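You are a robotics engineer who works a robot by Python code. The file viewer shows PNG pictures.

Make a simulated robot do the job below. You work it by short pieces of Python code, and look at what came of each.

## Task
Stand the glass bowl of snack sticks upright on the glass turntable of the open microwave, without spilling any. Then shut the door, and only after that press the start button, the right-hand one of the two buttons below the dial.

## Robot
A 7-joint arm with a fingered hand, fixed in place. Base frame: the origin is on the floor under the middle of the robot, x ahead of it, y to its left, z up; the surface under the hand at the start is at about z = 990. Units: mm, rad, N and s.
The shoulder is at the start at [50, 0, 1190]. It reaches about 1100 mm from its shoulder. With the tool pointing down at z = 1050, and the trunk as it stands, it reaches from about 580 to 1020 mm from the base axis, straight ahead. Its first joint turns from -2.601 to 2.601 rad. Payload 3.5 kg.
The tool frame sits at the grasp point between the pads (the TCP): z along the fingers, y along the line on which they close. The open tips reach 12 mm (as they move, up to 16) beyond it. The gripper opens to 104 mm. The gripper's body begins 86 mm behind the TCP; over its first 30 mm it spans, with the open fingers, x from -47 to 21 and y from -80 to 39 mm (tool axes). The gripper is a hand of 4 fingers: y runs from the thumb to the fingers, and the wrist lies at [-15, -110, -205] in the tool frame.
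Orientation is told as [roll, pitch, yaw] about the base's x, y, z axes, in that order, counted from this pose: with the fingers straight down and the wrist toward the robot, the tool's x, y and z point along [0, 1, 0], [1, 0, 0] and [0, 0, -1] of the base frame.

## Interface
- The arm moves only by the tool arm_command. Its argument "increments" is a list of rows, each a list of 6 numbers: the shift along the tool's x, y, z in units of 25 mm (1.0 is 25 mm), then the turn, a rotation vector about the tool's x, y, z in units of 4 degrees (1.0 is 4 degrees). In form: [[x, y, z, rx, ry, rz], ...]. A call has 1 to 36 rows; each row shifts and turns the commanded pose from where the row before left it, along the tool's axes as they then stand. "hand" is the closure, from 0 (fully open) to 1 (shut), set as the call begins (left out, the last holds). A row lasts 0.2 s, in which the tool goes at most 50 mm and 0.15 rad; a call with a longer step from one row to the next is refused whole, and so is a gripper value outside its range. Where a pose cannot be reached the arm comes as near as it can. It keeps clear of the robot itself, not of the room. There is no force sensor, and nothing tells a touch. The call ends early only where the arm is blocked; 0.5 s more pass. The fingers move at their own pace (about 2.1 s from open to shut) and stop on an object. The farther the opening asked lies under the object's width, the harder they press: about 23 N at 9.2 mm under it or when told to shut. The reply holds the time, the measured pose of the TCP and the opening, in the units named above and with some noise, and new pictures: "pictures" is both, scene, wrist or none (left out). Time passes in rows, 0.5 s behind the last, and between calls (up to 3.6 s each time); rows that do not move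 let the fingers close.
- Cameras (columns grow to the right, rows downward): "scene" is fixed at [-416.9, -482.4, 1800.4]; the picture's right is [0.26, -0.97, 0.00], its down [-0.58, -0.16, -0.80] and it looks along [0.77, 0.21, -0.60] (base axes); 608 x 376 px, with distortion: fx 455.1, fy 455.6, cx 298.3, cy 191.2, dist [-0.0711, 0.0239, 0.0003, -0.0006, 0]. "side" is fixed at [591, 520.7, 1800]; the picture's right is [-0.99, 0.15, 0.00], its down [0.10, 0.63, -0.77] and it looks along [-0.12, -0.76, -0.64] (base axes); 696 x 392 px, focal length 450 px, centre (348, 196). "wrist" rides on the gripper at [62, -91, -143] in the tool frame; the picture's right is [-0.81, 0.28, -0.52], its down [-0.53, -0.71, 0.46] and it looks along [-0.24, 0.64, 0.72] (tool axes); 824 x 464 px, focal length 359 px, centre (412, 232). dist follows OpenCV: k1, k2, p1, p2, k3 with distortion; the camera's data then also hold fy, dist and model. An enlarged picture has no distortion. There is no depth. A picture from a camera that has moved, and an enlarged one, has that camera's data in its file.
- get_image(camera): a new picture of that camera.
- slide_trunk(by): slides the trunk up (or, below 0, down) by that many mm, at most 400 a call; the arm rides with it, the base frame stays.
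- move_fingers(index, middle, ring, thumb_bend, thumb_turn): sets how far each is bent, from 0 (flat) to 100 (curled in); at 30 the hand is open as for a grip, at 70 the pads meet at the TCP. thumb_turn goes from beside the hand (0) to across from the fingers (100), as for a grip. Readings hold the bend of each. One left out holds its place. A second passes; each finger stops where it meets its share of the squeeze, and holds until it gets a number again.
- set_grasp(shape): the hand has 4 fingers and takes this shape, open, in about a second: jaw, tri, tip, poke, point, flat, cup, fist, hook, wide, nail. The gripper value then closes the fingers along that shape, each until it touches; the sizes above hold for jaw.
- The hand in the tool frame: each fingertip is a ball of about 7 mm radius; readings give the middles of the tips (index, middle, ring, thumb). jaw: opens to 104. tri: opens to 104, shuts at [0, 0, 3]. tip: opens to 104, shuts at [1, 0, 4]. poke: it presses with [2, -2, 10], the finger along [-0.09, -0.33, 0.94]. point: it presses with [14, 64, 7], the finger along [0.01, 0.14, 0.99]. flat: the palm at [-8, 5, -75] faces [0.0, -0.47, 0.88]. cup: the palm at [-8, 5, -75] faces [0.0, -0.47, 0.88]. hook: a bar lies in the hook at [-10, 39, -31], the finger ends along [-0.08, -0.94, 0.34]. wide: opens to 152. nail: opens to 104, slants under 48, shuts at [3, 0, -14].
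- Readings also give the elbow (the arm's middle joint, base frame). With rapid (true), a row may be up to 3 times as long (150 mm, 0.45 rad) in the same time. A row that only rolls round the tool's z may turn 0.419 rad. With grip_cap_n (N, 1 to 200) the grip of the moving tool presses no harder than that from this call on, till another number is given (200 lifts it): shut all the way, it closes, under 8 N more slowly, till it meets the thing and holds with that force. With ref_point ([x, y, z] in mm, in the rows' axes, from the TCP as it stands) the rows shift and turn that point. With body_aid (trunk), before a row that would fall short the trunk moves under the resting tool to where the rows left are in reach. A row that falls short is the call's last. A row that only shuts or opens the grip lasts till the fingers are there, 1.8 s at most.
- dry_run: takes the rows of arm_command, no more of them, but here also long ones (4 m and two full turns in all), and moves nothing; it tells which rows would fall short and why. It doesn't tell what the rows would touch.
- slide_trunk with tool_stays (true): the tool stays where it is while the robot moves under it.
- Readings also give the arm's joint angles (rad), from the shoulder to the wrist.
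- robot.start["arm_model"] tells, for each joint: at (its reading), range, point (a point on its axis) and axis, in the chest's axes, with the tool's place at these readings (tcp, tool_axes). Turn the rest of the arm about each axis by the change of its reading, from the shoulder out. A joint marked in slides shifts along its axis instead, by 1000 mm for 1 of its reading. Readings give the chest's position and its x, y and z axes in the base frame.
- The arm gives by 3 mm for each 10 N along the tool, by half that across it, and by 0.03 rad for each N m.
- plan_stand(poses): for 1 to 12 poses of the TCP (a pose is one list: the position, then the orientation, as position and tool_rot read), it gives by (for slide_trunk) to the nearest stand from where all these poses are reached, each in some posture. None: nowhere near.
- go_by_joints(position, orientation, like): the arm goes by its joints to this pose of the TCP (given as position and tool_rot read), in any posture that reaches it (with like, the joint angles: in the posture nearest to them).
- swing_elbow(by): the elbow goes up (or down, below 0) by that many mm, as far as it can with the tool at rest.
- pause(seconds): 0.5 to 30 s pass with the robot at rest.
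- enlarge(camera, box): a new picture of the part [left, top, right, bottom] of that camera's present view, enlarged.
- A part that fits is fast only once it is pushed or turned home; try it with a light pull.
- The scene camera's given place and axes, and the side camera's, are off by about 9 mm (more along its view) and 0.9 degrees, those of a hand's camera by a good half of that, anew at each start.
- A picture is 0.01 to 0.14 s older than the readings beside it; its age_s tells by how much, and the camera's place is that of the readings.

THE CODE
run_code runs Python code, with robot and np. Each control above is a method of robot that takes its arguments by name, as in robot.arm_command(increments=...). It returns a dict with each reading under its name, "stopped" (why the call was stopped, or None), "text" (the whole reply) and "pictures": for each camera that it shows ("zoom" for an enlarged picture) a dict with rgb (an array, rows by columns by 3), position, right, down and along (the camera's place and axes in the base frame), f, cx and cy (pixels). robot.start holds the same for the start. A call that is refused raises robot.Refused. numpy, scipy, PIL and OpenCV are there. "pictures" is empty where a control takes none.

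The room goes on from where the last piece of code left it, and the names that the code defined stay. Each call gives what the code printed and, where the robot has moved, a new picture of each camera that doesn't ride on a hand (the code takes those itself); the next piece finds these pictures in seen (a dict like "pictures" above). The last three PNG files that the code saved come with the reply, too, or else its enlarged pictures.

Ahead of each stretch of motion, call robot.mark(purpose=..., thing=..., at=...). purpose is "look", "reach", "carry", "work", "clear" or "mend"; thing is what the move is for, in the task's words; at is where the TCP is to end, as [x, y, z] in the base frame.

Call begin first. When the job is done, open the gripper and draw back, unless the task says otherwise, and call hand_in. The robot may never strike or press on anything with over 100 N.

Request:
begin()

```text
The code runs in /workdir/runs/start0.
time_s: 0.0
position: [775.6, -109.6, 1296.1]
tool_rot: [0.0, -0.002, 0.0]
finger_gap: 103.5
shape: jaw
bend: [30.0, 30.0, 30.0, 30.0, 97.0]
fingertips: [[6.3, 57.3, 2.4], [-10.8, 59.1, 4.0], [-28.3, 58.7, 0.0], [0.3, -59.4, 2.4]]
joint angles: [0.201, 2.033, 0.124, 0.178, 0.122, -1.398, -0.182]
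elbow: [579.8, -108.7, 1458.1]
trunk travel left (down, up): [-675.0, 35.0]
chest position: [0.3, 0.7, 1188.5]
chest axes: [[1.0, 0.0002, 0.0002], [-0.0002, 1.0, -0.0002], [-0.0002, 0.0002, 1.0]]
at 0 s; pictures: scene, side
```

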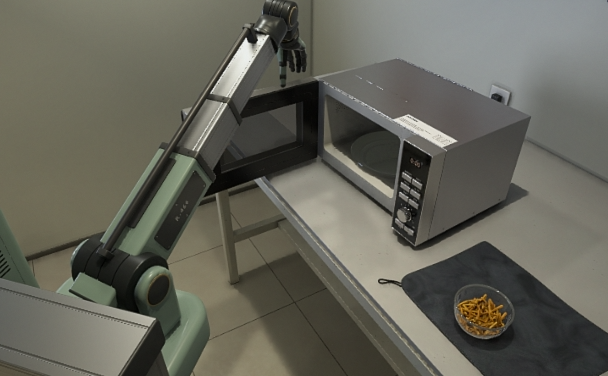

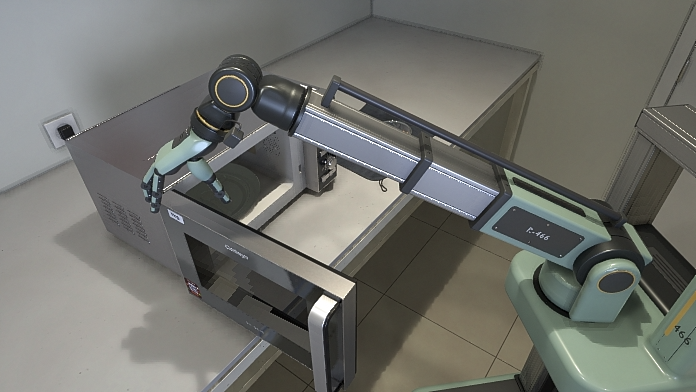

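```python
import json
from PIL import Image
print({k:(v if k not in('pictures',) else {c:{kk:vv for kk,vv in p.items() if kk!='rgb'} for c,p in v.items()}) for k,v in robot.start.items()})
r=robot.get_image(camera='wrist')
w=r['pictures']['wrist']; Image.fromarray(w['rgb']).save('w.png')
print({k:v for k,v in w.items() if k!='rgb'})
r=robot.enlarge(camera='scene',box=[425,260,545,360]); z=r['pictures']['zoom']; Image.fromarray(z['rgb']).save('z1.png');print({k:v for k,v in z.items() if k!='rgb'},z['rgb'].shape)
r=robot.enlarge(camera='scene',box=[290,60,490,260]); z=r['pictures']['zoom']; Image.fromarray(z['rgb']).save('z2.png');print({k:v for k,v in z.items() if k!='rgb'},z['rgb'].shape)
```

```text
{'stopped': None, 'text': 'time_s: 0.0\nposition: [775.6, -109.6, 1296.1]\ntool_rot: [0.0, -0.002, 0.0]\nfinger_gap: 103.5\nshape: jaw\nbend: [30.0, 30.0, 30.0, 30.0, 97.0]\nfingertips: [[6.3, 57.3, 2.4], [-10.8, 59.1, 4.0], [-28.3, 58.7, 0.0], [0.3, -59.4, 2.4]]\njoint angles: [0.201, 2.033, 0.124, 0.178, 0.122, -1.398, -0.182]\nelbow: [579.8, -108.7, 1458.1]\ntrunk travel left (down, up): [-675.0, 35.0]\nchest position: [0.3, 0.7, 1188.5]\nchest axes: [[1.0, 0.0002, 0.0002], [-0.0002, 1.0, -0.0002], [-0.0002, 0.0002, 1.0]]', 'time_s': 0.0, 'position': [775.6, -109.6, 1296.1], 'tool_rot': [0.0, -0.002, 0.0], 'finger_gap': 103.5, 'shape': 'jaw', 'bend': [30.0, 30.0, 30.0, 30.0, 97.0], 'fingertips': [[6.3, 57.3, 2.4], [-10.8, 59.1, 4.0], [-28.3, 58.7, 0.0], [0.3, -59.4, 2.4]], 'joint angles': [0.201, 2.033, 0.124, 0.178, 0.122, -1.398, -0.182], 'elbow': [579.8, -108.7, 1458.1], 'trunk travel left (down, up)': [-675.0, 35.0], 'chest position': [0.3, 0.7, 1188.5], 'chest axes': [[1.0, 0.0002, 0.0002], [-0.0002, 1.0, -0.0002], [-0.0002, 0.0002, 1.0]], 'pictures': {'scene': {'position':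 array([-416.9, -482.4, 1800.4]), 'right': array([ 0.26  , -0.9656,  0.    ]), 'down': array([-0.5805, -0.1563, -0.7991]), 'along': array([ 0.7716,  0.2077, -0.6012]), 'f': 455.1, 'cx': 298.3, 'cy': 191.2, 'fy': 455.6, 'dist': array([-0.0711,  0.0239,  0.0003, -0.0006,  0.    ]), 'model': 'radial', 'age_s': 0.104}, 'wrist': {'position': array([ 686.1,  -48.7, 1440.1]), 'right': array([ 0.275 , -0.8102,  0.5176]), 'down': array([-0.7123, -0.5333, -0.4564]), 'along': array([ 0.6458, -0.2432, -0.7238]), 'f': 358.7, 'cx': 412.0, 'cy': 232.0, 'age_s': 0.04}, 'side': {'position': array([ 591. ,  520.7, 1800. ]), 'right': array([-0.9885,  0.1515,  0.    ]), 'down': array([ 0.0966,  0.63  , -0.7705]), 'along': array([-0.1167, -0.7616, -0.6374]), 'f': 450.4, 'cx': 348.0, 'cy': 196.0, 'age_s': 0.086}}, 'arm_model': {'at': [0.20089, 2.03296, 0.12322, 0.17855, 0.12217, -1.39818, -0.18221], 'range': [[-2.56563, 2.56563], [0.66323, 2.40855], [0.0, 0.24435], [0.0, 0.24435], [-2.86234, 2.86234], [-2.00713, 2.00713], [-3.00197, 3.00197]], 'point': [[50.3, -0.2, -129.4], [50.3, -0.3, 0.6], [404.0, -72.3, 180.3], [578.1, -107.8, 268.8], [578.1, -107.8, 268.8], [665.8, -125.6, 313.3], [704.9, -125.6, 261.4]], 'axis': [[-0.0002, 0.0002, -1.0], [-0.1995, -0.9799, -0.0002], [0.8772, -0.1787, 0.4456], [0.8772, -0.1787, 0.4456], [0.8772, -0.1787, 0.4456], [-0.1448, -0.9834, -0.1093], [0.6016, 0.0002, -0.7988]], 'slides': [False, False, True, True, False, False, False], 'tcp': [776.3, -110.6, 108.1], 'tool_axes': [[0.0, 1.0, 0.0002], [1.0, 0.0, -0.0002], [-0.0002, 0.0002, -1.0]]}}
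{'position': array([ 686.1,  -48.7, 1440.1]), 'right': array([ 0.275 , -0.8102,  0.5176]), 'down': array([-0.7123, -0.5333, -0.4564]), 'along': array([ 0.6458, -0.2432, -0.7238]), 'f': 358.7, 'cx': 412.0, 'cy': 232.0, 'age_s': 0.04}
{'position': array([-416.9, -482.4, 1800.4]), 'right': array([ 0.26  , -0.9656,  0.    ]), 'down': array([-0.5805, -0.1563, -0.7991]), 'along': array([ 0.7716,  0.2077, -0.6012]), 'f': 1649.5, 'cx': -387.5, 'cy': -251.0, 'age_s': 0.104} (378, 608, 3)
{'position': array([-416.9, -482.4, 1800.4]), 'right': array([ 0.26  , -0.9656,  0.    ]), 'down': array([-0.5805, -0.1563, -0.7991]), 'along': array([ 0.7716,  0.2077, -0.6012]), 'f': 845.8, 'cx': 130.1, 'cy': 248.1, 'age_s': 0.104} (378, 608, 3)
at 0 s; pictures: w.png, z1.png, z2.png
```

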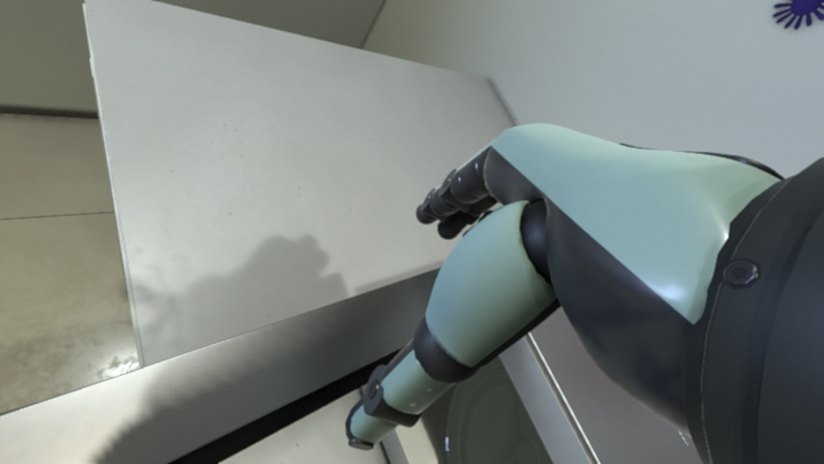

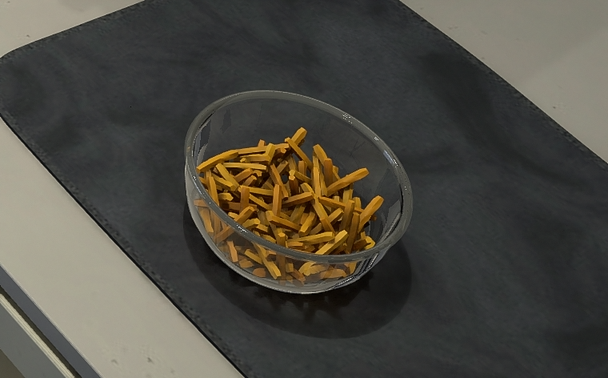

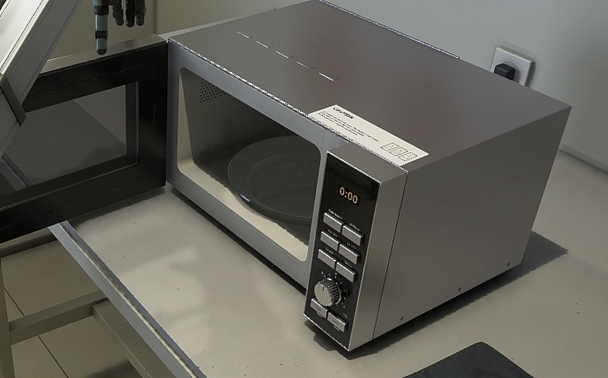

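```python
import cv2
Z={}
def zoom(name,cam,box,scale=2):
    r=robot.enlarge(camera=cam,box=box); z=r['pictures']['zoom']; Z[name]=z
    im=Image.fromarray(z['rgb']); im=im.resize((im.width*scale,im.height*scale),Image.LANCZOS); im.save(name+'.png'); z['scale']=scale
    return z
def ray(p,u,v,scaled=True):
    s=p.get('scale',1) if scaled else 1
    u=(u+0.5)/s-0.5; v=(v+0.5)/s-0.5
    fy=p.get('fy',p['f'])
    if 'dist' in p:
        K=np.array([[p['f'],0,p['cx']],[0,fy,p['cy']],[0,0,1]])
        x,y=cv2.undistortPoints(np.array([[[u,v]]],float),K,np.array(p['dist']))[0,0]
    else: x=(u-p['cx'])/p['f']; y=(v-p['cy'])/fy
    d=x*np.array(p['right'])+y*np.array(p['down'])+np.array(p['along'])
    return np.array(p['position'],float),d/np.linalg.norm(d)
def onz(p,u,v,z):
    o,d=ray(p,u,v); return o+d*(z-o[2])/d[2]
def tri(*obs):
    A=np.zeros((3,3));b=np.zeros(3);rs=[]
    for p,u,v in obs:
        o,d=ray(p,u,v);M=np.eye(3)-np.outer(d,d);A+=M;b+=M@o;rs.append((o,M))
    X=np.linalg.solve(A,b)
    return X.round(1),[round(float(np.linalg.norm(M@(X-o))),1) for o,M in rs]
def proj(p,X):
    X=np.atleast_2d(X)-np.array(p['position']); c=np.c_[X@np.array(p['right']),X@np.array(p['down']),X@np.array(p['along'])]
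    x=c[:,0]/c[:,2];y=c[:,1]/c[:,2]
    if 'dist' in p:
        k=p['dist'];r2=x*x+y*y;f=1+k[0]*r2+k[1]*r2*r2
        x,y=x*f+2*k[2]*x*y+k[3]*(r2+2*x*x),y*f+k[2]*(r2+2*y*y)+2*k[3]*x*y
    s=p.get('scale',1)
    return np.c_[(x*p['f']+p['cx']+.5)*s-.5,(y*p.get('fy',p['f'])+p['cy']+.5)*s-.5]
zoom('a','scene',[290,60,490,260])
zoom('b','side',[140,90,400,270])
zoom('c','side',[140,170,400,392])
```

```text
at 0 s; pictures: a.png, b.png, c.png
```

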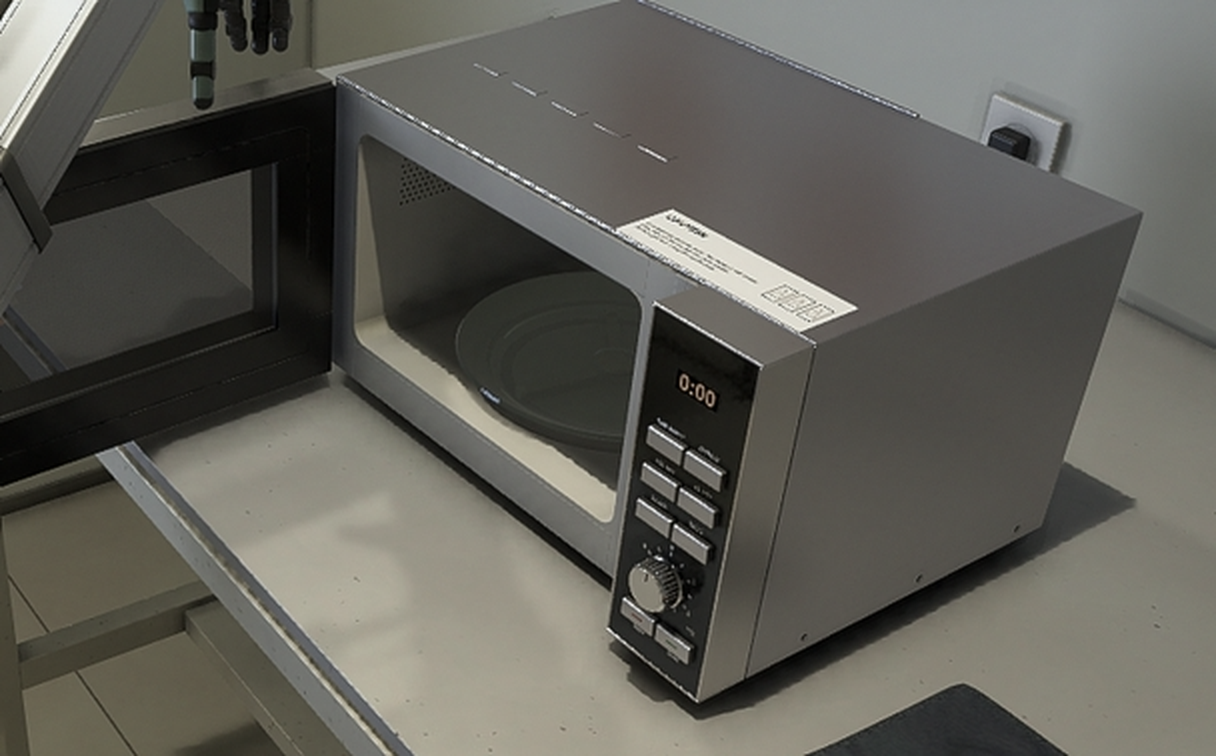

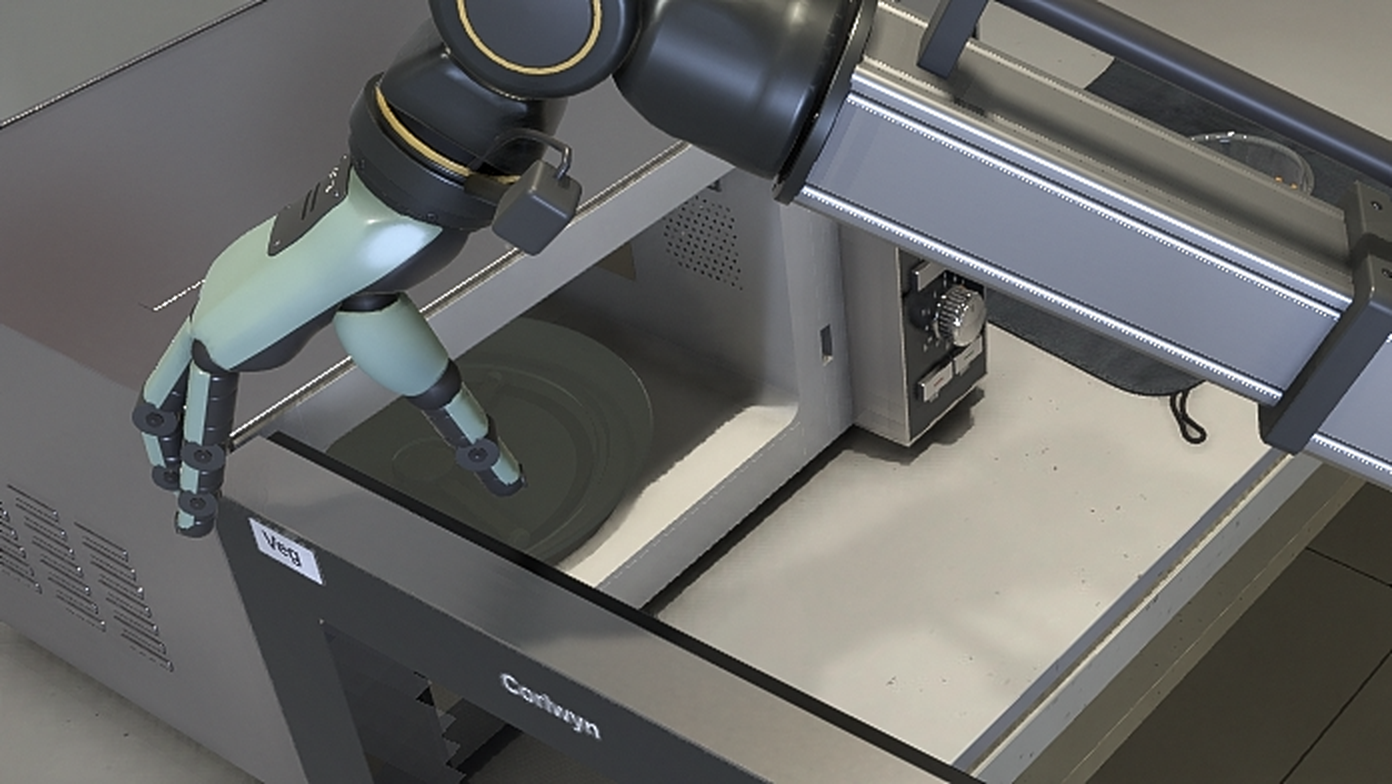

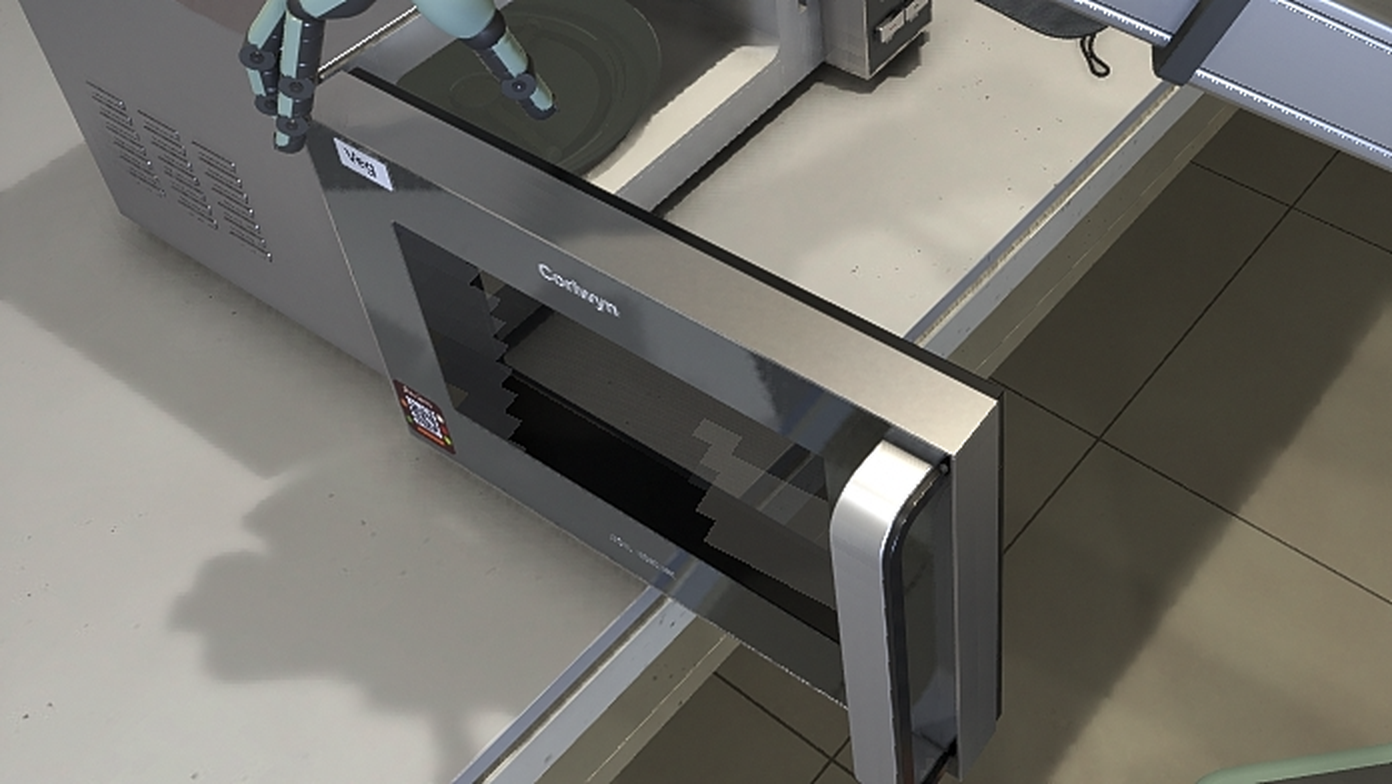

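```python
a,b,c=Z['a'],Z['b'],Z['c']
print('thumb',tri((a,203,100),(b,508,480)),'true [716.2,-109.3,1293.7]')
print(proj(a,[716.2,-109.3,1293.7]),proj(b,[716.2,-109.3,1293.7]))
print('index',proj(a,[775.6+57.3,-109.6+6.3,1293.7]),proj(b,[775.6+57.3,-109.6+6.3,1293.7]))
print('panel BL',tri((a,609,629),(b,909,446)))
print('panel BR',tri((a,698,701),(b,986,374)))
print('top left',tri((a,338,77),(b,232,445)))
print('cav BR',tri((a,608,520),(b,797,420)))
print('dial',tri((a,647,586),(b,968,318)))
sc=robot.start['pictures']['scene'];sd=robot.start['pictures']['side']
print('loop',tri((sc,379,281),(b,1200,441)))
zoom('d','scene',[365,130,455,260],2)
zoom('e','side',[290,110,420,200],2)
zoom('f','scene',[160,60,340,220],2)
```

```text
thumb (array([ 715.3, -131.1, 1276.2]), [3.1, 3.1]) true [716.2,-109.3,1293.7]
[[172.29859246  77.74364529]] [[490.50765816 475.29249885]]
index [[209.09902058  19.91574939]] [[185.91406315 513.97045019]]
panel BL (array([ 525.7, -483. ,  991.2]), [6.3, 6.3])
panel BR (array([ 465.4, -549.3,  993.3]), [5.6, 5.6])
top left (array([ 843.9, -206. , 1250.2]), [2.6, 2.6])
cav BR (array([ 596.9, -469.5, 1033.1]), [7.2, 7.2])
dial (array([ 481.1, -503.6, 1073.3]), [4.7, 4.7])
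loop (array([ 333.4, -472.9,  980.8]), [7.6, 7.6])
at 0 s; pictures: d.png, e.png, f.png
```

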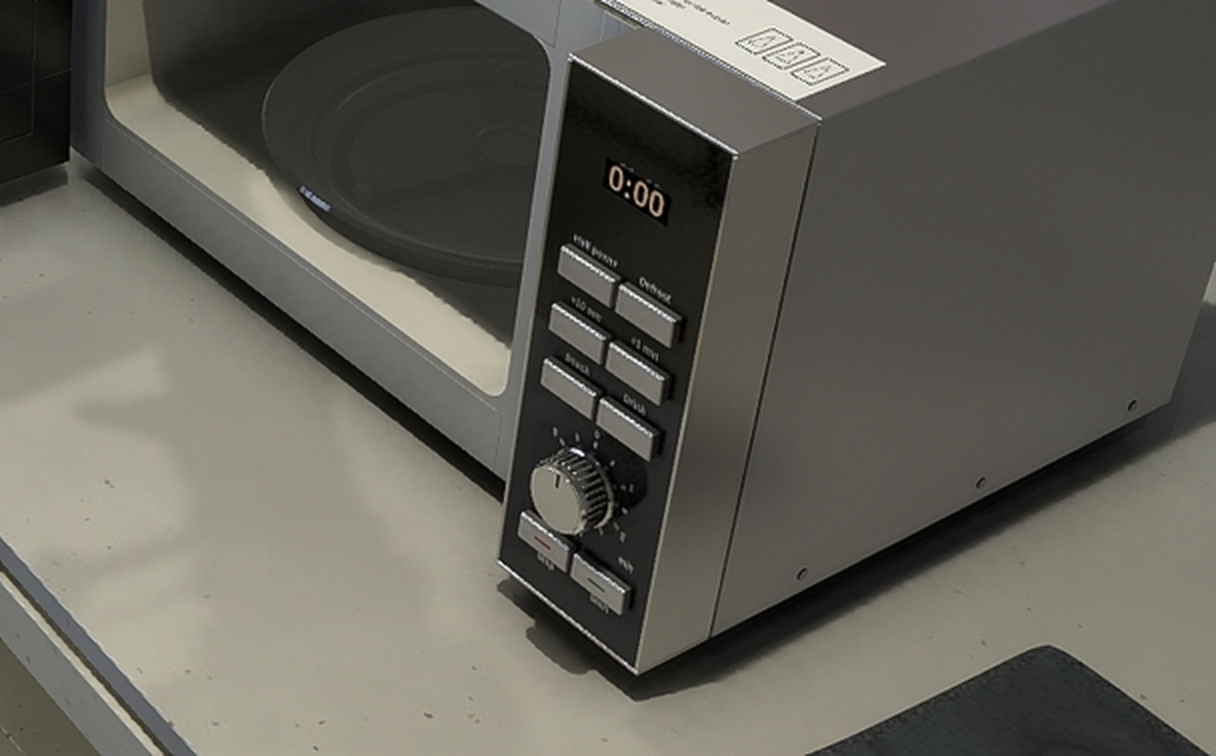

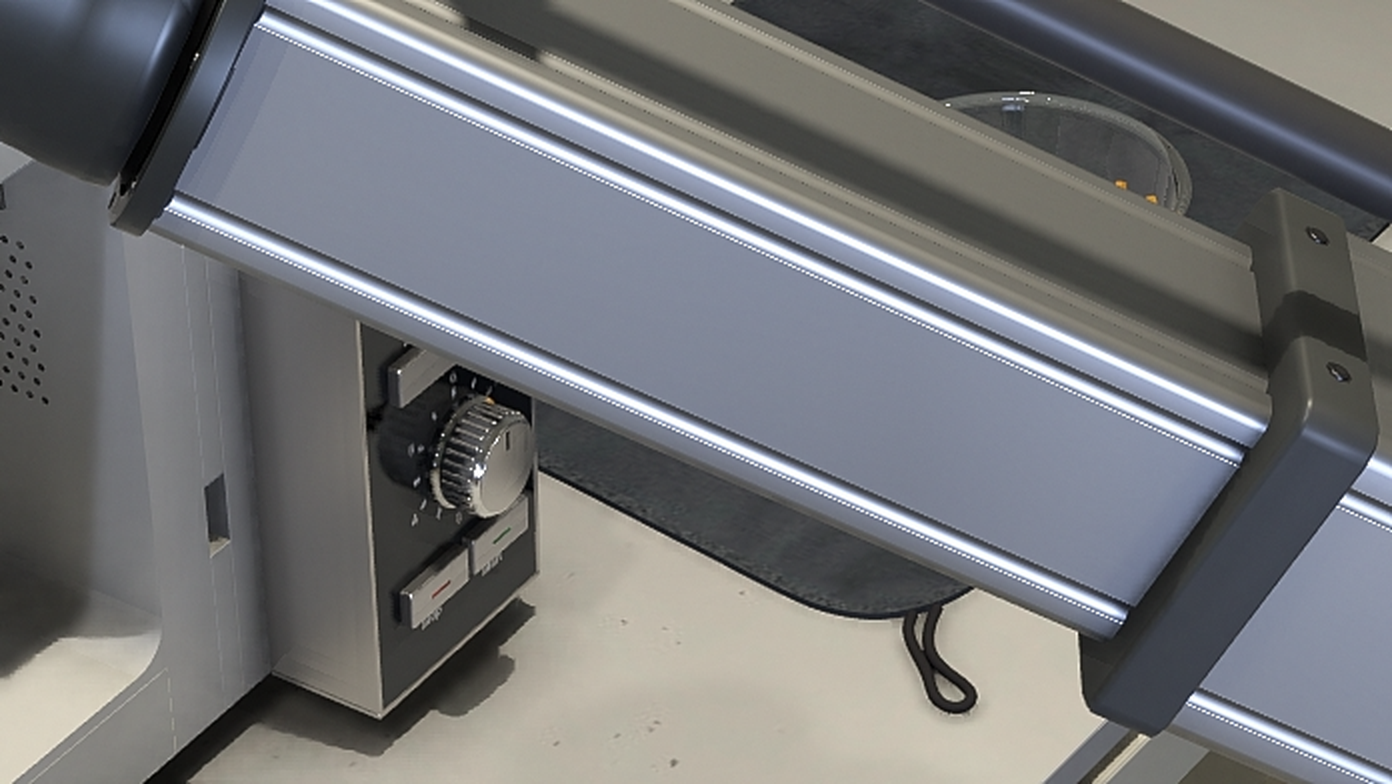

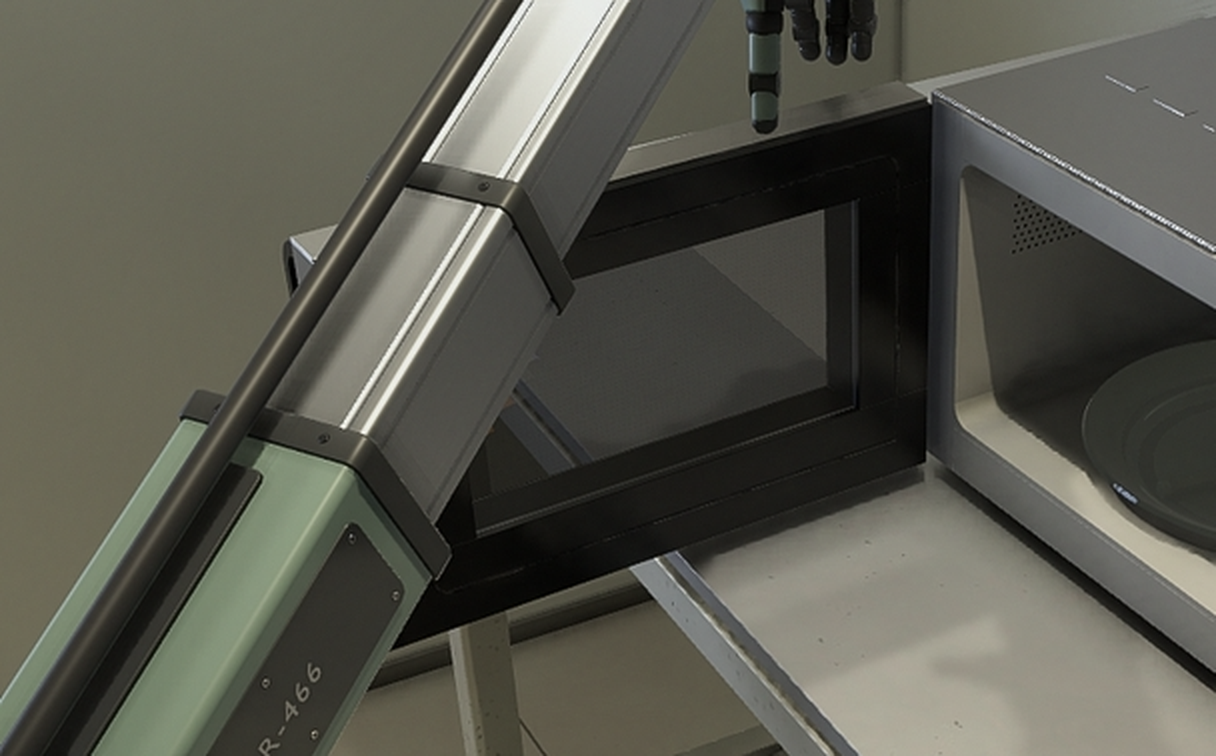

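```python
zoom('g','scene',[255,30,335,95],2)
zoom('h','side',[135,140,255,220],2)
zoom('i','scene',[60,220,220,330],2)
```

```text
at 0 s; pictures: g.png, h.png, i.png
```

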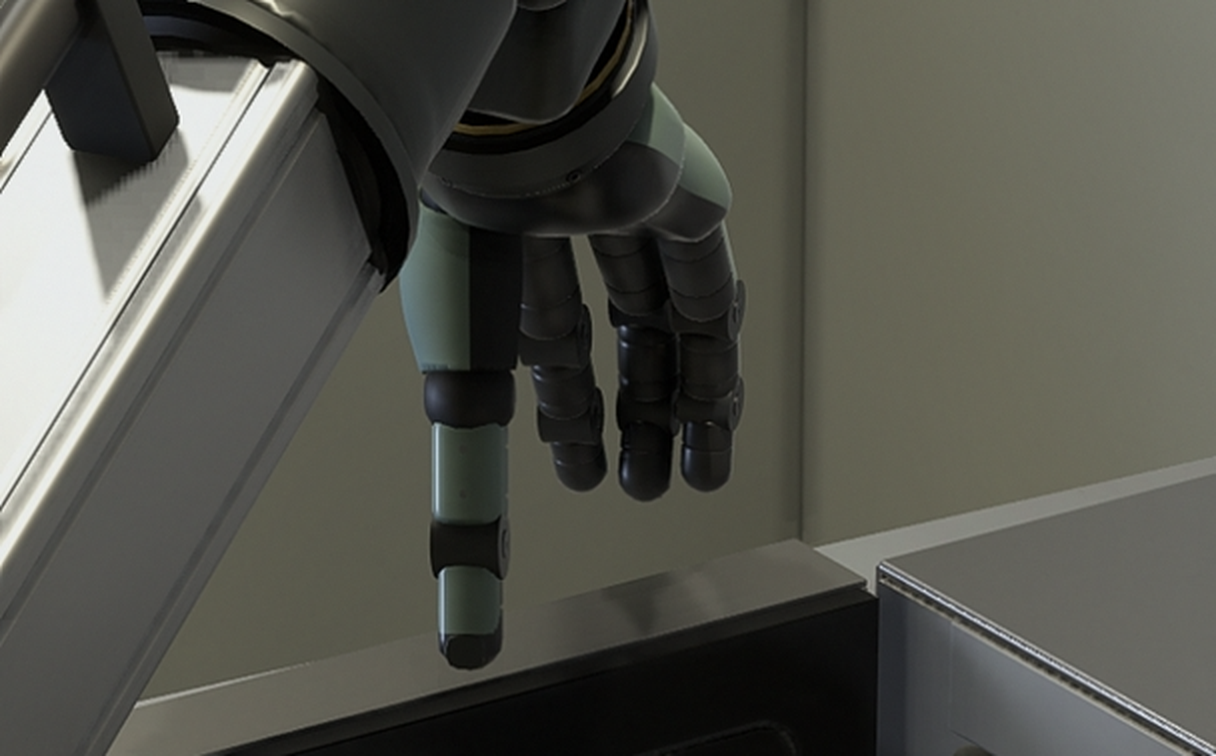

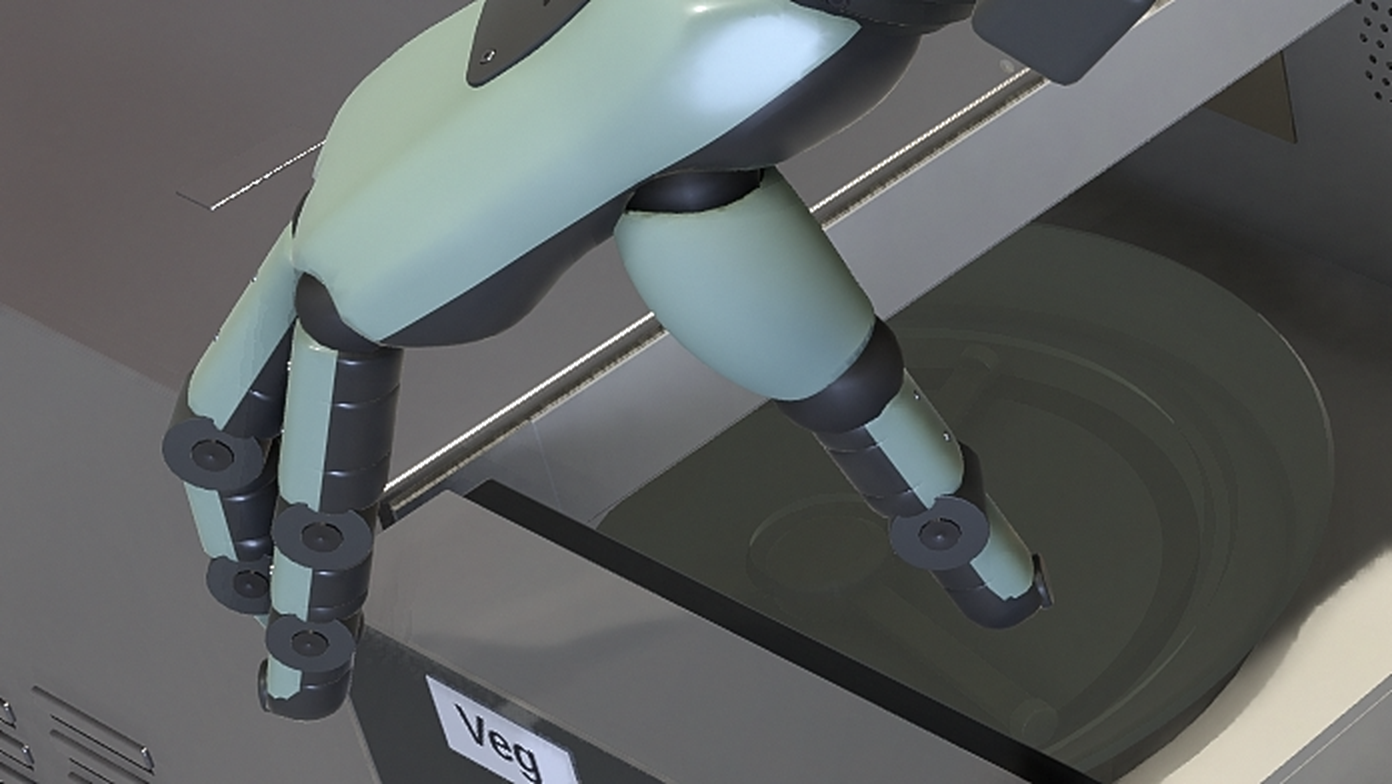

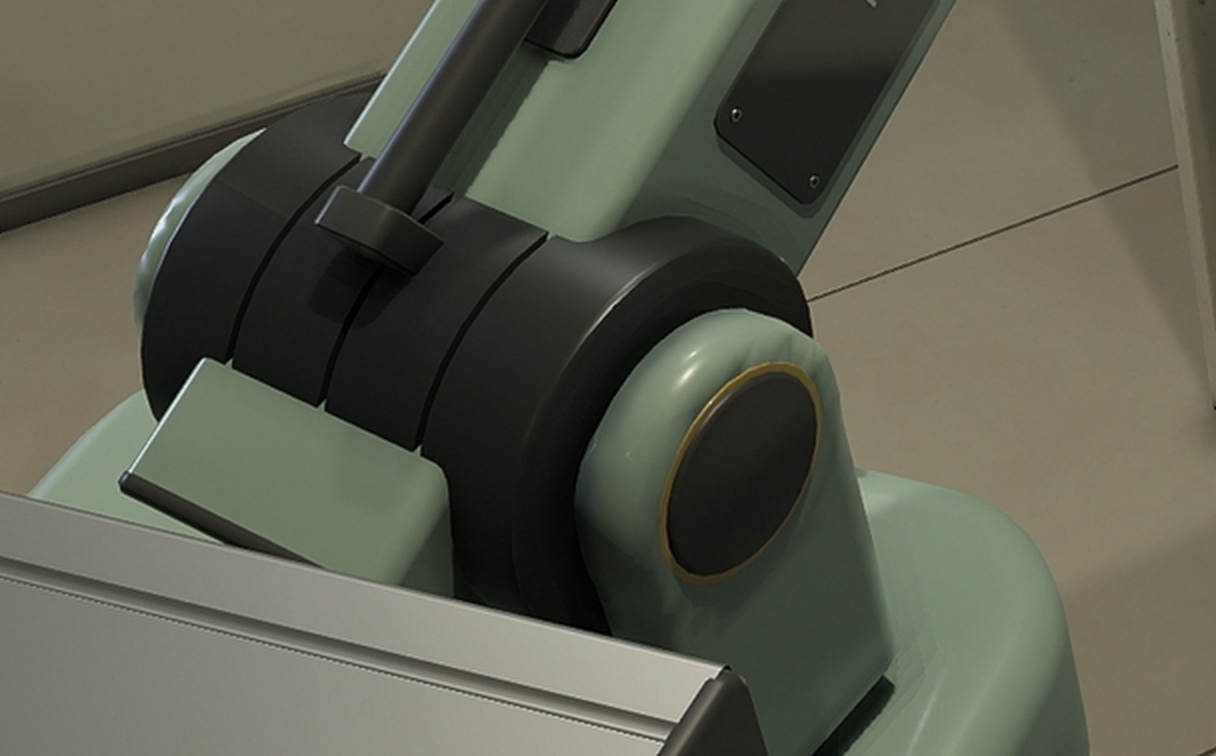

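```python
zoom('j','side',[180,45,320,150],2)
zoom('k','side',[560,230,680,320],2)
zoom('l','scene',[440,275,530,350],2)
```

```text
at 0 s; pictures: j.png, k.png, l.png
```

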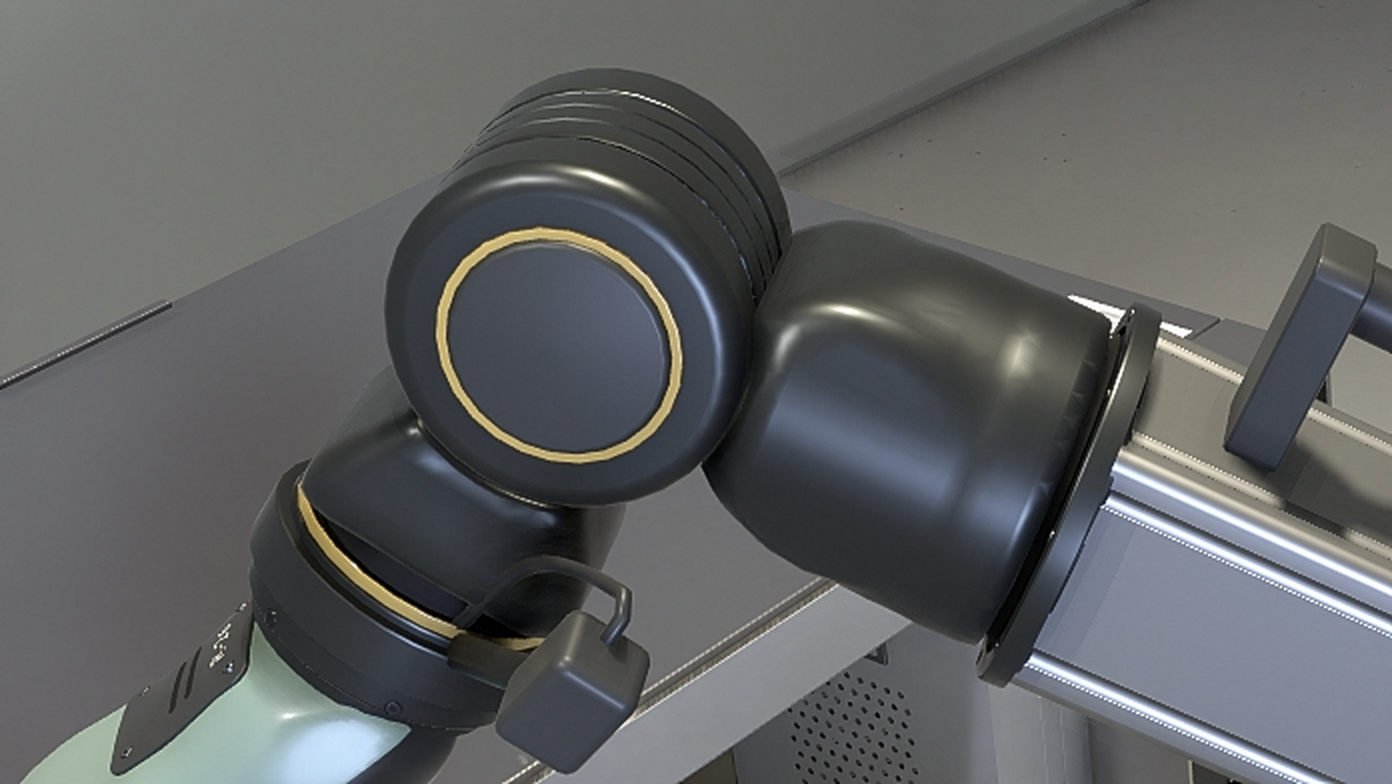

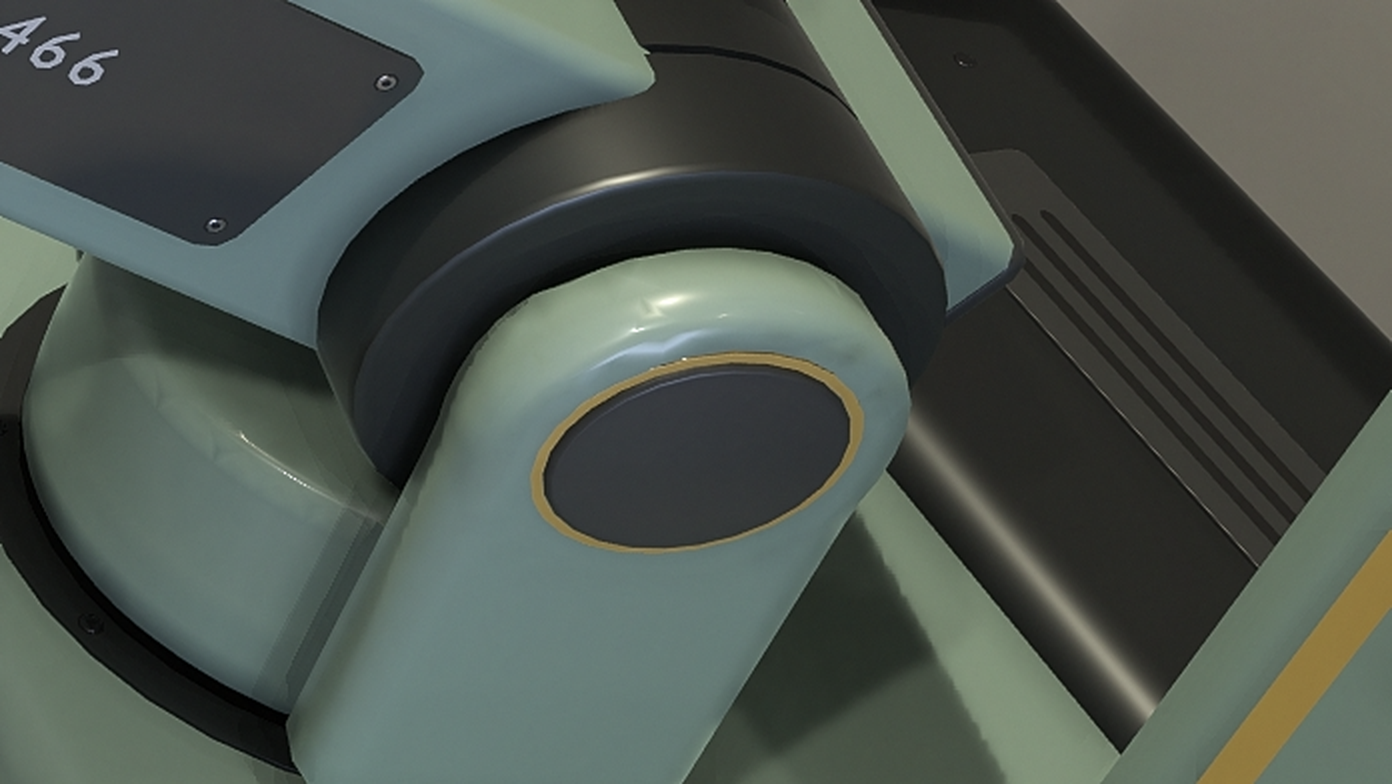

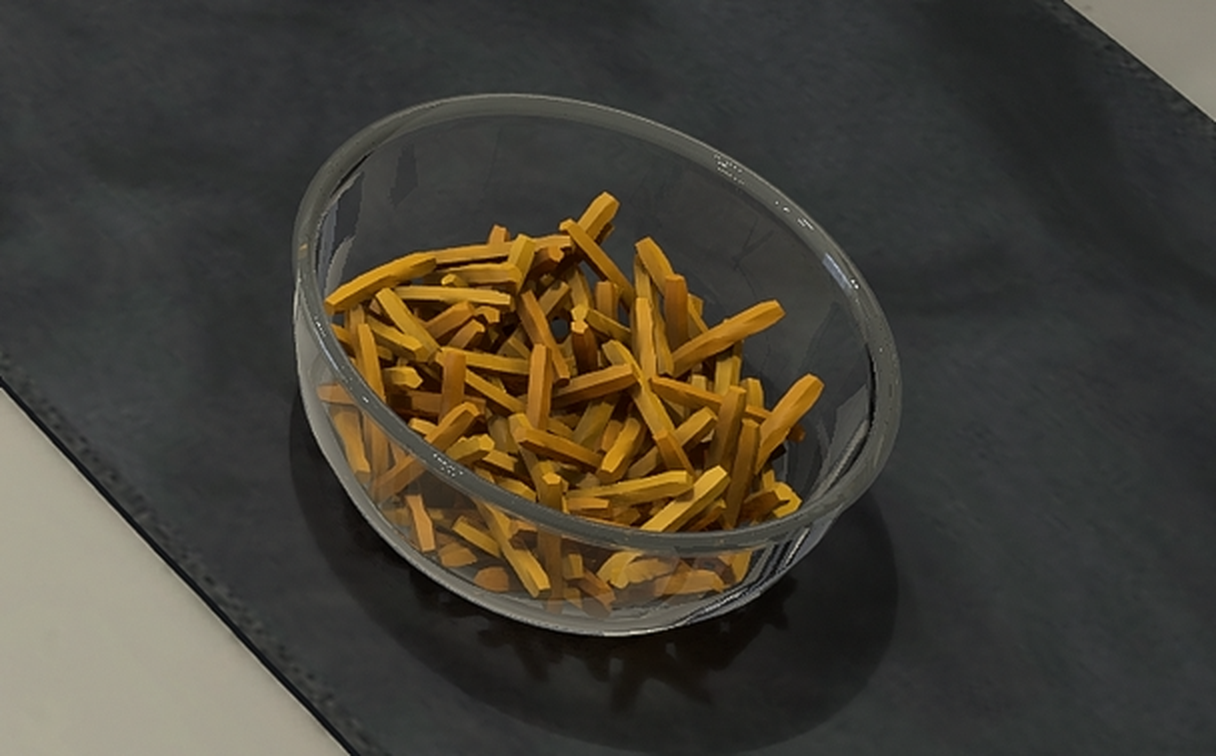

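```python
from scipy.spatial.transform import Rotation as Rot
from scipy.optimize import least_squares
R0=np.array([[0,1,0],[1,0,0],[0,0,-1]],float).T
def Rof(rpy): return Rot.from_euler('xyz',rpy).as_matrix()@R0
def rpyof(R): return Rot.from_matrix(R@R0.T).as_euler('xyz')
def camname(p):
    if abs(p['position'][0]+416.9)<.2: return 'scene'
    if abs(p['position'][0]-591)<.2 and abs(p['position'][2]-1800)<.2: return 'side'
    return 'wrist'
def corr(p,C):
    n=camname(p); c=C[n]; q=dict(p)
    B=np.c_[p['right'],p['down'],p['along']]
    q['position']=np.array(p['position'])+B@c[:3]
    B2=B@Rot.from_rotvec(c[3:]).as_matrix()
    q['right'],q['down'],q['along']=B2.T
    return q
st=robot.start; P0=np.array(st['position']);Rs=Rof(st['tool_rot'])
tips=[P0+Rs@np.array(t) for t in st['fingertips']]
S=np.array([50.6,0.4,1189.1]);ax2=np.array([-0.1995,-0.9799,0]);W0=np.array([666.1,-124.9,1501.8]);ax6=np.array([-0.1448,-0.9834,-0.1093])
Z['sc']=sc;Z['sd']=sd
init=dict(x0=845,y0=-190,yaw=-2.37,Wd=480,D=350,zt=1262,zb=1003,p=45,up=390,s=110,t=50,su=455,sw=-52,sz=1040,tu=415,du=435,dw=-70,dz=1090,lx=333,ly=-460,lz=992)
def MW(m,u,w,z):
    U=np.array([np.cos(m['yaw']),np.sin(m['yaw']),0]);Wv=np.array([-U[1],U[0],0])
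    return np.array([m['x0'],m['y0'],0])+u*U+w*Wv+np.array([0,0,z])
OBS=[('g',470,641,lambda m:tips[3],1.0),('g',580,466,lambda m:tips[0],1.0),('g',645,475,lambda m:tips[1],1.0),('g',706,466,lambda m:tips[2],1.0),
('h',1000,592,lambda m:tips[3],1.0),('h',308,680,lambda m:tips[0],1.0),
('i',741,472,lambda m:S+m['s']*ax2,1),('k',697,451,lambda m:S-m['s']*ax2,1),('j',559,345,lambda m:W0-m['t']*ax6,1.5),
('g',879,565,lambda m:MW(m,0,0,m['zt']),1),('h',379,503,lambda m:MW(m,0,0,m['zt']),1.5),
('d',821,121,lambda m:MW(m,m['Wd'],0,m['zt']),1),
('d',571,56,lambda m:MW(m,m['up'],-m['p'],m['zt']),1),('d',735,156,lambda m:MW(m,m['Wd'],-m['p'],m['zt']),1),
('d',499,563,lambda m:MW(m,m['up'],-m['p'],m['zb']),.6),('e',381,718,lambda m:MW(m,m['up'],-m['p'],m['zb']),.6),
('d',637,674,lambda m:MW(m,m['Wd'],-m['p'],m['zb']),.6),('e',538,573,lambda m:MW(m,m['Wd'],-m['p'],m['zb']),.6),
('d',711,637,lambda m:MW(m,m['Wd'],0,m['zb']),.6),('e',273,673,lambda m:MW(m,m['up'],0,m['zb']),.6),
('a',1142,213,lambda m:MW(m,m['Wd'],m['D'],m['zt']),.6),('d',1171,399,lambda m:MW(m,m['Wd'],m['D'],m['zb']),.6),
('sd',66,141,lambda m:MW(m,0,m['D'],m['zt']),1.5),('f',927,450,lambda m:MW(m,0,0,m['zb']),1),('c',120,212,lambda m:MW(m,0,m['D'],m['zb']),1),
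('d',597,585,lambda m:MW(m,m['su'],m['sw'],m['sz']),.3),('e',502,535,lambda m:MW(m,m['su'],m['sw'],m['sz']),.3),
('d',542,543,lambda m:MW(m,m['tu'],m['sw'],m['sz']),.3),('e',441,589,lambda m:MW(m,m['tu'],m['sw'],m['sz']),.3),
('d',557,481,lambda m:MW(m,m['du'],m['dw'],m['dz']),.3),('e',508,441,lambda m:MW(m,m['du'],m['dw'],m['dz']),.3),
('sc',378.5,281,lambda m:np.array([m['lx'],m['ly'],m['lz']]),1.5),('e',960,710,lambda m:np.array([m['lx'],m['ly'],m['lz']]),1),
]
def fit(OBS,init,verbose=True):
    keys=list(init)
    def unpack(x):
        return dict(scene=x[:6],side=x[6:12],wrist=x[12:18]),dict(zip(keys,x[18:]))
    def res(x,det=False):
        C,m=unpack(x);r=[];dd=[]
        for n,u,v,fn,sg in OBS:
            p=corr(Z[n],C);X=fn(m);e=(proj(p,X)[0]-[u,v]);dist=(X-p['position'])@p['along']
            e=e*dist/(p['f']*p.get('scale',1)); r+=list(e/sg);dd.append((n,u,v,e.round(1)))
        if det: return dd
        pr=np.array([5,5,8,.009,.009,.009])
        r+=list(x[:6]/pr)+list(x[6:12]/pr)+list(x[12:18]/(pr*.6))
        return np.array(r)
    x0=np.r_[np.zeros(18),[init[k] for k in keys]]
    o=least_squares(res,x0,x_scale='jac',loss='soft_l1',f_scale=2)
    C,m=unpack(o.x)
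    if verbose:
        for d in res(o.x,True): print(d)
    cov=np.linalg.pinv(o.jac.T@o.jac);sdv=np.sqrt(np.diag(cov))
    print({k:(round(m[k],3),round(s,2)) for k,s in zip(keys,sdv[18:])});print({k:v.round(4) for k,v in C.items()})
    return C,m
C,m=fit(OBS,init)
```

```text
('g', 470, 641, array([-0.4,  0.3]))
('g', 580, 466, array([-0.2, -0.1]))
('g', 645, 475, array([-0.2, -0.1]))
('g', 706, 466, array([0.7, 0.2]))
('h', 1000, 592, array([-0.1, -0.3]))
('h', 308, 680, array([ 0.3, -0. ]))
('i', 741, 472, array([-0.1,  0.1]))
('k', 697, 451, array([-0.3,  0.2]))
('j', 559, 345, array([-0.7, -0.4]))
('g', 879, 565, array([-0.2,  0.6]))
('h', 379, 503, array([ 0.4, -0.5]))
('d', 821, 121, array([-1.2,  0.9]))
('d', 571, 56, array([-0.1,  1.1]))
('d', 735, 156, array([0.4, 0.3]))
('d', 499, 563, array([-0.2, -0.2]))
('e', 381, 718, array([-0.1, -0.4]))
('d', 637, 674, array([0.3, 0.1]))
('e', 538, 573, array([0.1, 0.3]))
('d', 711, 637, array([-0.5, -0. ]))
('e', 273, 673, array([-0.8, -0.8]))
('a', 1142, 213, array([ 1. , -0.6]))
('d', 1171, 399, array([-0.7,  0.4]))
('sd', 66, 141, array([-2.9, -0.1]))
('f', 927, 450, array([-0. , -0.3]))
('c', 120, 212, array([1.2, 0.5]))
('d', 597, 585, array([-0.,  0.]))
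('e', 502, 535, array([0.1, 0.1]))
('d', 542, 543, array([ 0.2, -0.2]))
('e', 441, 589, array([0. , 0.1]))
('d', 557, 481, array([ 0., -0.]))
('e', 508, 441, array([0., 0.]))
('sc', 378.5, 281, array([-0.2,  0.2]))
('e', 960, 710, array([-0.1, -0.1]))
{'x0': (np.float64(839.038), np.float64(1.51)), 'y0': (np.float64(-182.374), np.float64(0.82)), 'yaw': (np.float64(-2.299), np.float64(0.0)), 'Wd': (np.float64(502.397), np.float64(1.14)), 'D': (np.float64(318.027), np.float64(1.39)), 'zt': (np.float64(1271.357), np.float64(0.94)), 'zb': (np.float64(1005.26), np.float64(1.29)), 'p': (np.float64(44.075), np.float64(0.63)), 'up': (np.float64(412.563), np.float64(1.08)), 's': (np.float64(89.359), np.float64(1.36)), 't': (np.float64(35.183), np.float64(4.21)), 'su': (np.float64(475.707), np.float64(1.08)), 'sw': (np.float64(-48.936), np.float64(0.61)), 'sz': (np.float64(1039.896), np.float64(1.18)), 'tu': (np.float64(441.306), np.float64(1.05)), 'du': (np.float64(458.197), np.float64(1.08)), 'dw': (np.float64(-64.789), np.float64(0.68)), 'dz': (np.float64(1093.444), np.float64(1.07)), 'lx': (np.float64(343.685), np.float64(1.48)), 'ly': (np.float64(-452.981), np.float64(1.72)), 'lz': (np.float64(990.594), np.float64(1.8))}
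{'scene': array([-2.9378e+00,  3.8154e+00, -1.7648e+00,  1.5300e-02, -1.6200e-02,
        2.9000e-03]), 'side': array([-5.4375e+00, -1.2565e+00,  7.2953e+00, -2.0000e-04, -2.6000e-03,
        3.7000e-03]), 'wrist': array([-0.,  0., -0., -0.,  0., -0.])}
at 0 s; pictures: none, as the robot has not moved
```

```python
def cz(n): return corr(Z[n],C)
def toM(X):
    U=np.array([np.cos(m['yaw']),np.sin(m['yaw']),0]);Wv=np.array([-U[1],U[0],0]);d=np.array(X)-[m['x0'],m['y0'],0]
    return np.stack([d@U,d@Wv,d[...,2]],-1)
def onw(n,u,v,w=0):
    o,d=ray(cz(n),u,v);o2=toM(o);d2=toM(o+d)-o2
    return (o2+d2*(w-o2[1])/d2[1]).round(1)
print('cavity left edge',onw('f',961,190),onw('f',955,410))
print('top edge',onw('f',985,170),onw('f',1200,297),onw('a',620,277),onw('b',600,262),onw('h',1000,241))
print('bottom edge',onw('f',970,436),onw('d',480,389),onw('d',140,144),onw('b',620,571),onw('e',100,716))
print('right edge',onw('d',550,80),onw('d',506,375),onw('e',158,600),onw('e',135,340))
print('door far top inner',tri((cz('g'),866,584),(cz('h'),446,490)),'outer',tri((cz('g'),797,540),(cz('h'),362,625)))
for n,u,v in [('c',998,400),('c',955,456),('c',992,379),('c',349,69),('c',308,120),('h',446,490),('h',490,480),('g',797,540),('g',866,584)]:
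    print(n,u,v,toM(onz(cz(n),u,v,m['zt'])).round(1),onz(cz(n),u,v,m['zt']).round(1))
def fitcircle(obs,x0,fixz=None):
    def res(x):
        z=x[2] if fixz is None else fixz
        return [np.linalg.norm(onz(cz(n),u,v,z)[:2]-x[:2])-x[3] for n,u,v in obs]+[1e-4*(x[2]-x0[2])]
    o=least_squares(res,x0);return o.x.round(1),np.round(o.fun,1)
bowl=[('l',293,250),('l',330,163),('l',400,112),('l',500,93),('l',620,110),('l',740,160),('l',830,235),('l',885,315),('l',901,385),('l',880,465),
('e',950,103),('e',1020,91),('e',1100,105),('e',1160,138),('e',1192,190)]
print('bowl',fitcircle(bowl,[380,-690,1050,65]))
tt=[('d',262,120),('d',285,63),('d',350,22),('d',430,7),('d',275,163),('b',530,318),('b',600,342),('b',640,380),('b',653,425),('h',1100,227),('h',1250,309),('h',1320,400),('h',1333,470),('h',620,497)]
x,r=fitcircle(tt,[800,-420,1050,130]);print('turntable',x,r,toM(x[:3]))
print('hub',toM(onz(cz('h'),827,545,1045)),toM(onz(cz('d'),520,150,1045)))
zoom('n','scene',[340,120,410,195],2)
zoom('o','side',[190,140,320,240],2)
```

```text
cavity left edge [  33.9    0.  1217.2] [  33.     0.  1053.9]
top edge [  59.     0.  1240.2] [ 264.7    0.  1240.2] [ 337.1    0.  1243.3] [ 222.3    0.  1237. ] [ 155.     0.  1238.2]
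bottom edge [  51.3    0.  1042.2] [ 344.4    0.  1044.7] [  66.9    0.  1040.3] [ 197.2    0.  1041.8] [ 330.4    0.  1042.4]
right edge [ 361.7    0.  1222.8] [ 359.7    0.  1062.5] [ 362.     0.  1066.5] [ 363.6    0.  1160.7]
door far top inner (array([ 826.9, -182.3, 1271.9]), [0.4, 0.4]) outer (array([ 842.4, -156.2, 1269.4]), [6.1, 6.1])
c 998 400 [   9.5 -417.  1271.4] [ 521.4   88.  1271.4]
c 955 456 [ -24.4 -417.8 1271.4] [ 543.3  113.8 1271.4]
c 992 379 [  17.7 -408.9 1271.4] [ 522.    76.4 1271.4]
c 349 69 [  12.   -10.  1271.4] [ 823.6 -184.7 1271.4]
c 308 120 [ -27.3  -25.5 1271.4] [ 838.2 -145.1 1271.4]
h 446 490 [   8.7   -7.9 1271.4] [ 827.4 -183.6 1271.4]
h 490 480 [  15.3  -12.5 1271.4] [ 819.5 -185.4 1271.4]
g 797 540 [ -27.2   -7.2 1271.4] [ 851.8 -157.3 1271.4]
g 866 584 [   7.5   -9.  1271.4] [ 827.4 -182.  1271.4]
bowl (array([ 274.3, -679.2, 1048.4,   61.1]), array([ 0.2, -0.8, -0.1,  0.2,  0.2,  0.9,  0.3,  0.4, -0. , -0.3, -2.8,
        1.5,  0.7, -0.9,  0.6, -0. ]))
turntable [ 772.6 -396.5 1104.4   94.7] [ 2.8 -6.  -1.1  6.6 15.5  8.1 -2.8 -6.2 -1.8  8.  -6.2 -5.8 -1.6 -9.7
  0. ] [ 204.06266908   92.85669591 1104.4       ]
hub [ 205.93868242  161.78603903 1045.        ] [ 192.74437332  163.7230553  1045.        ]
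at 0 s; pictures: n.png, o.png
```

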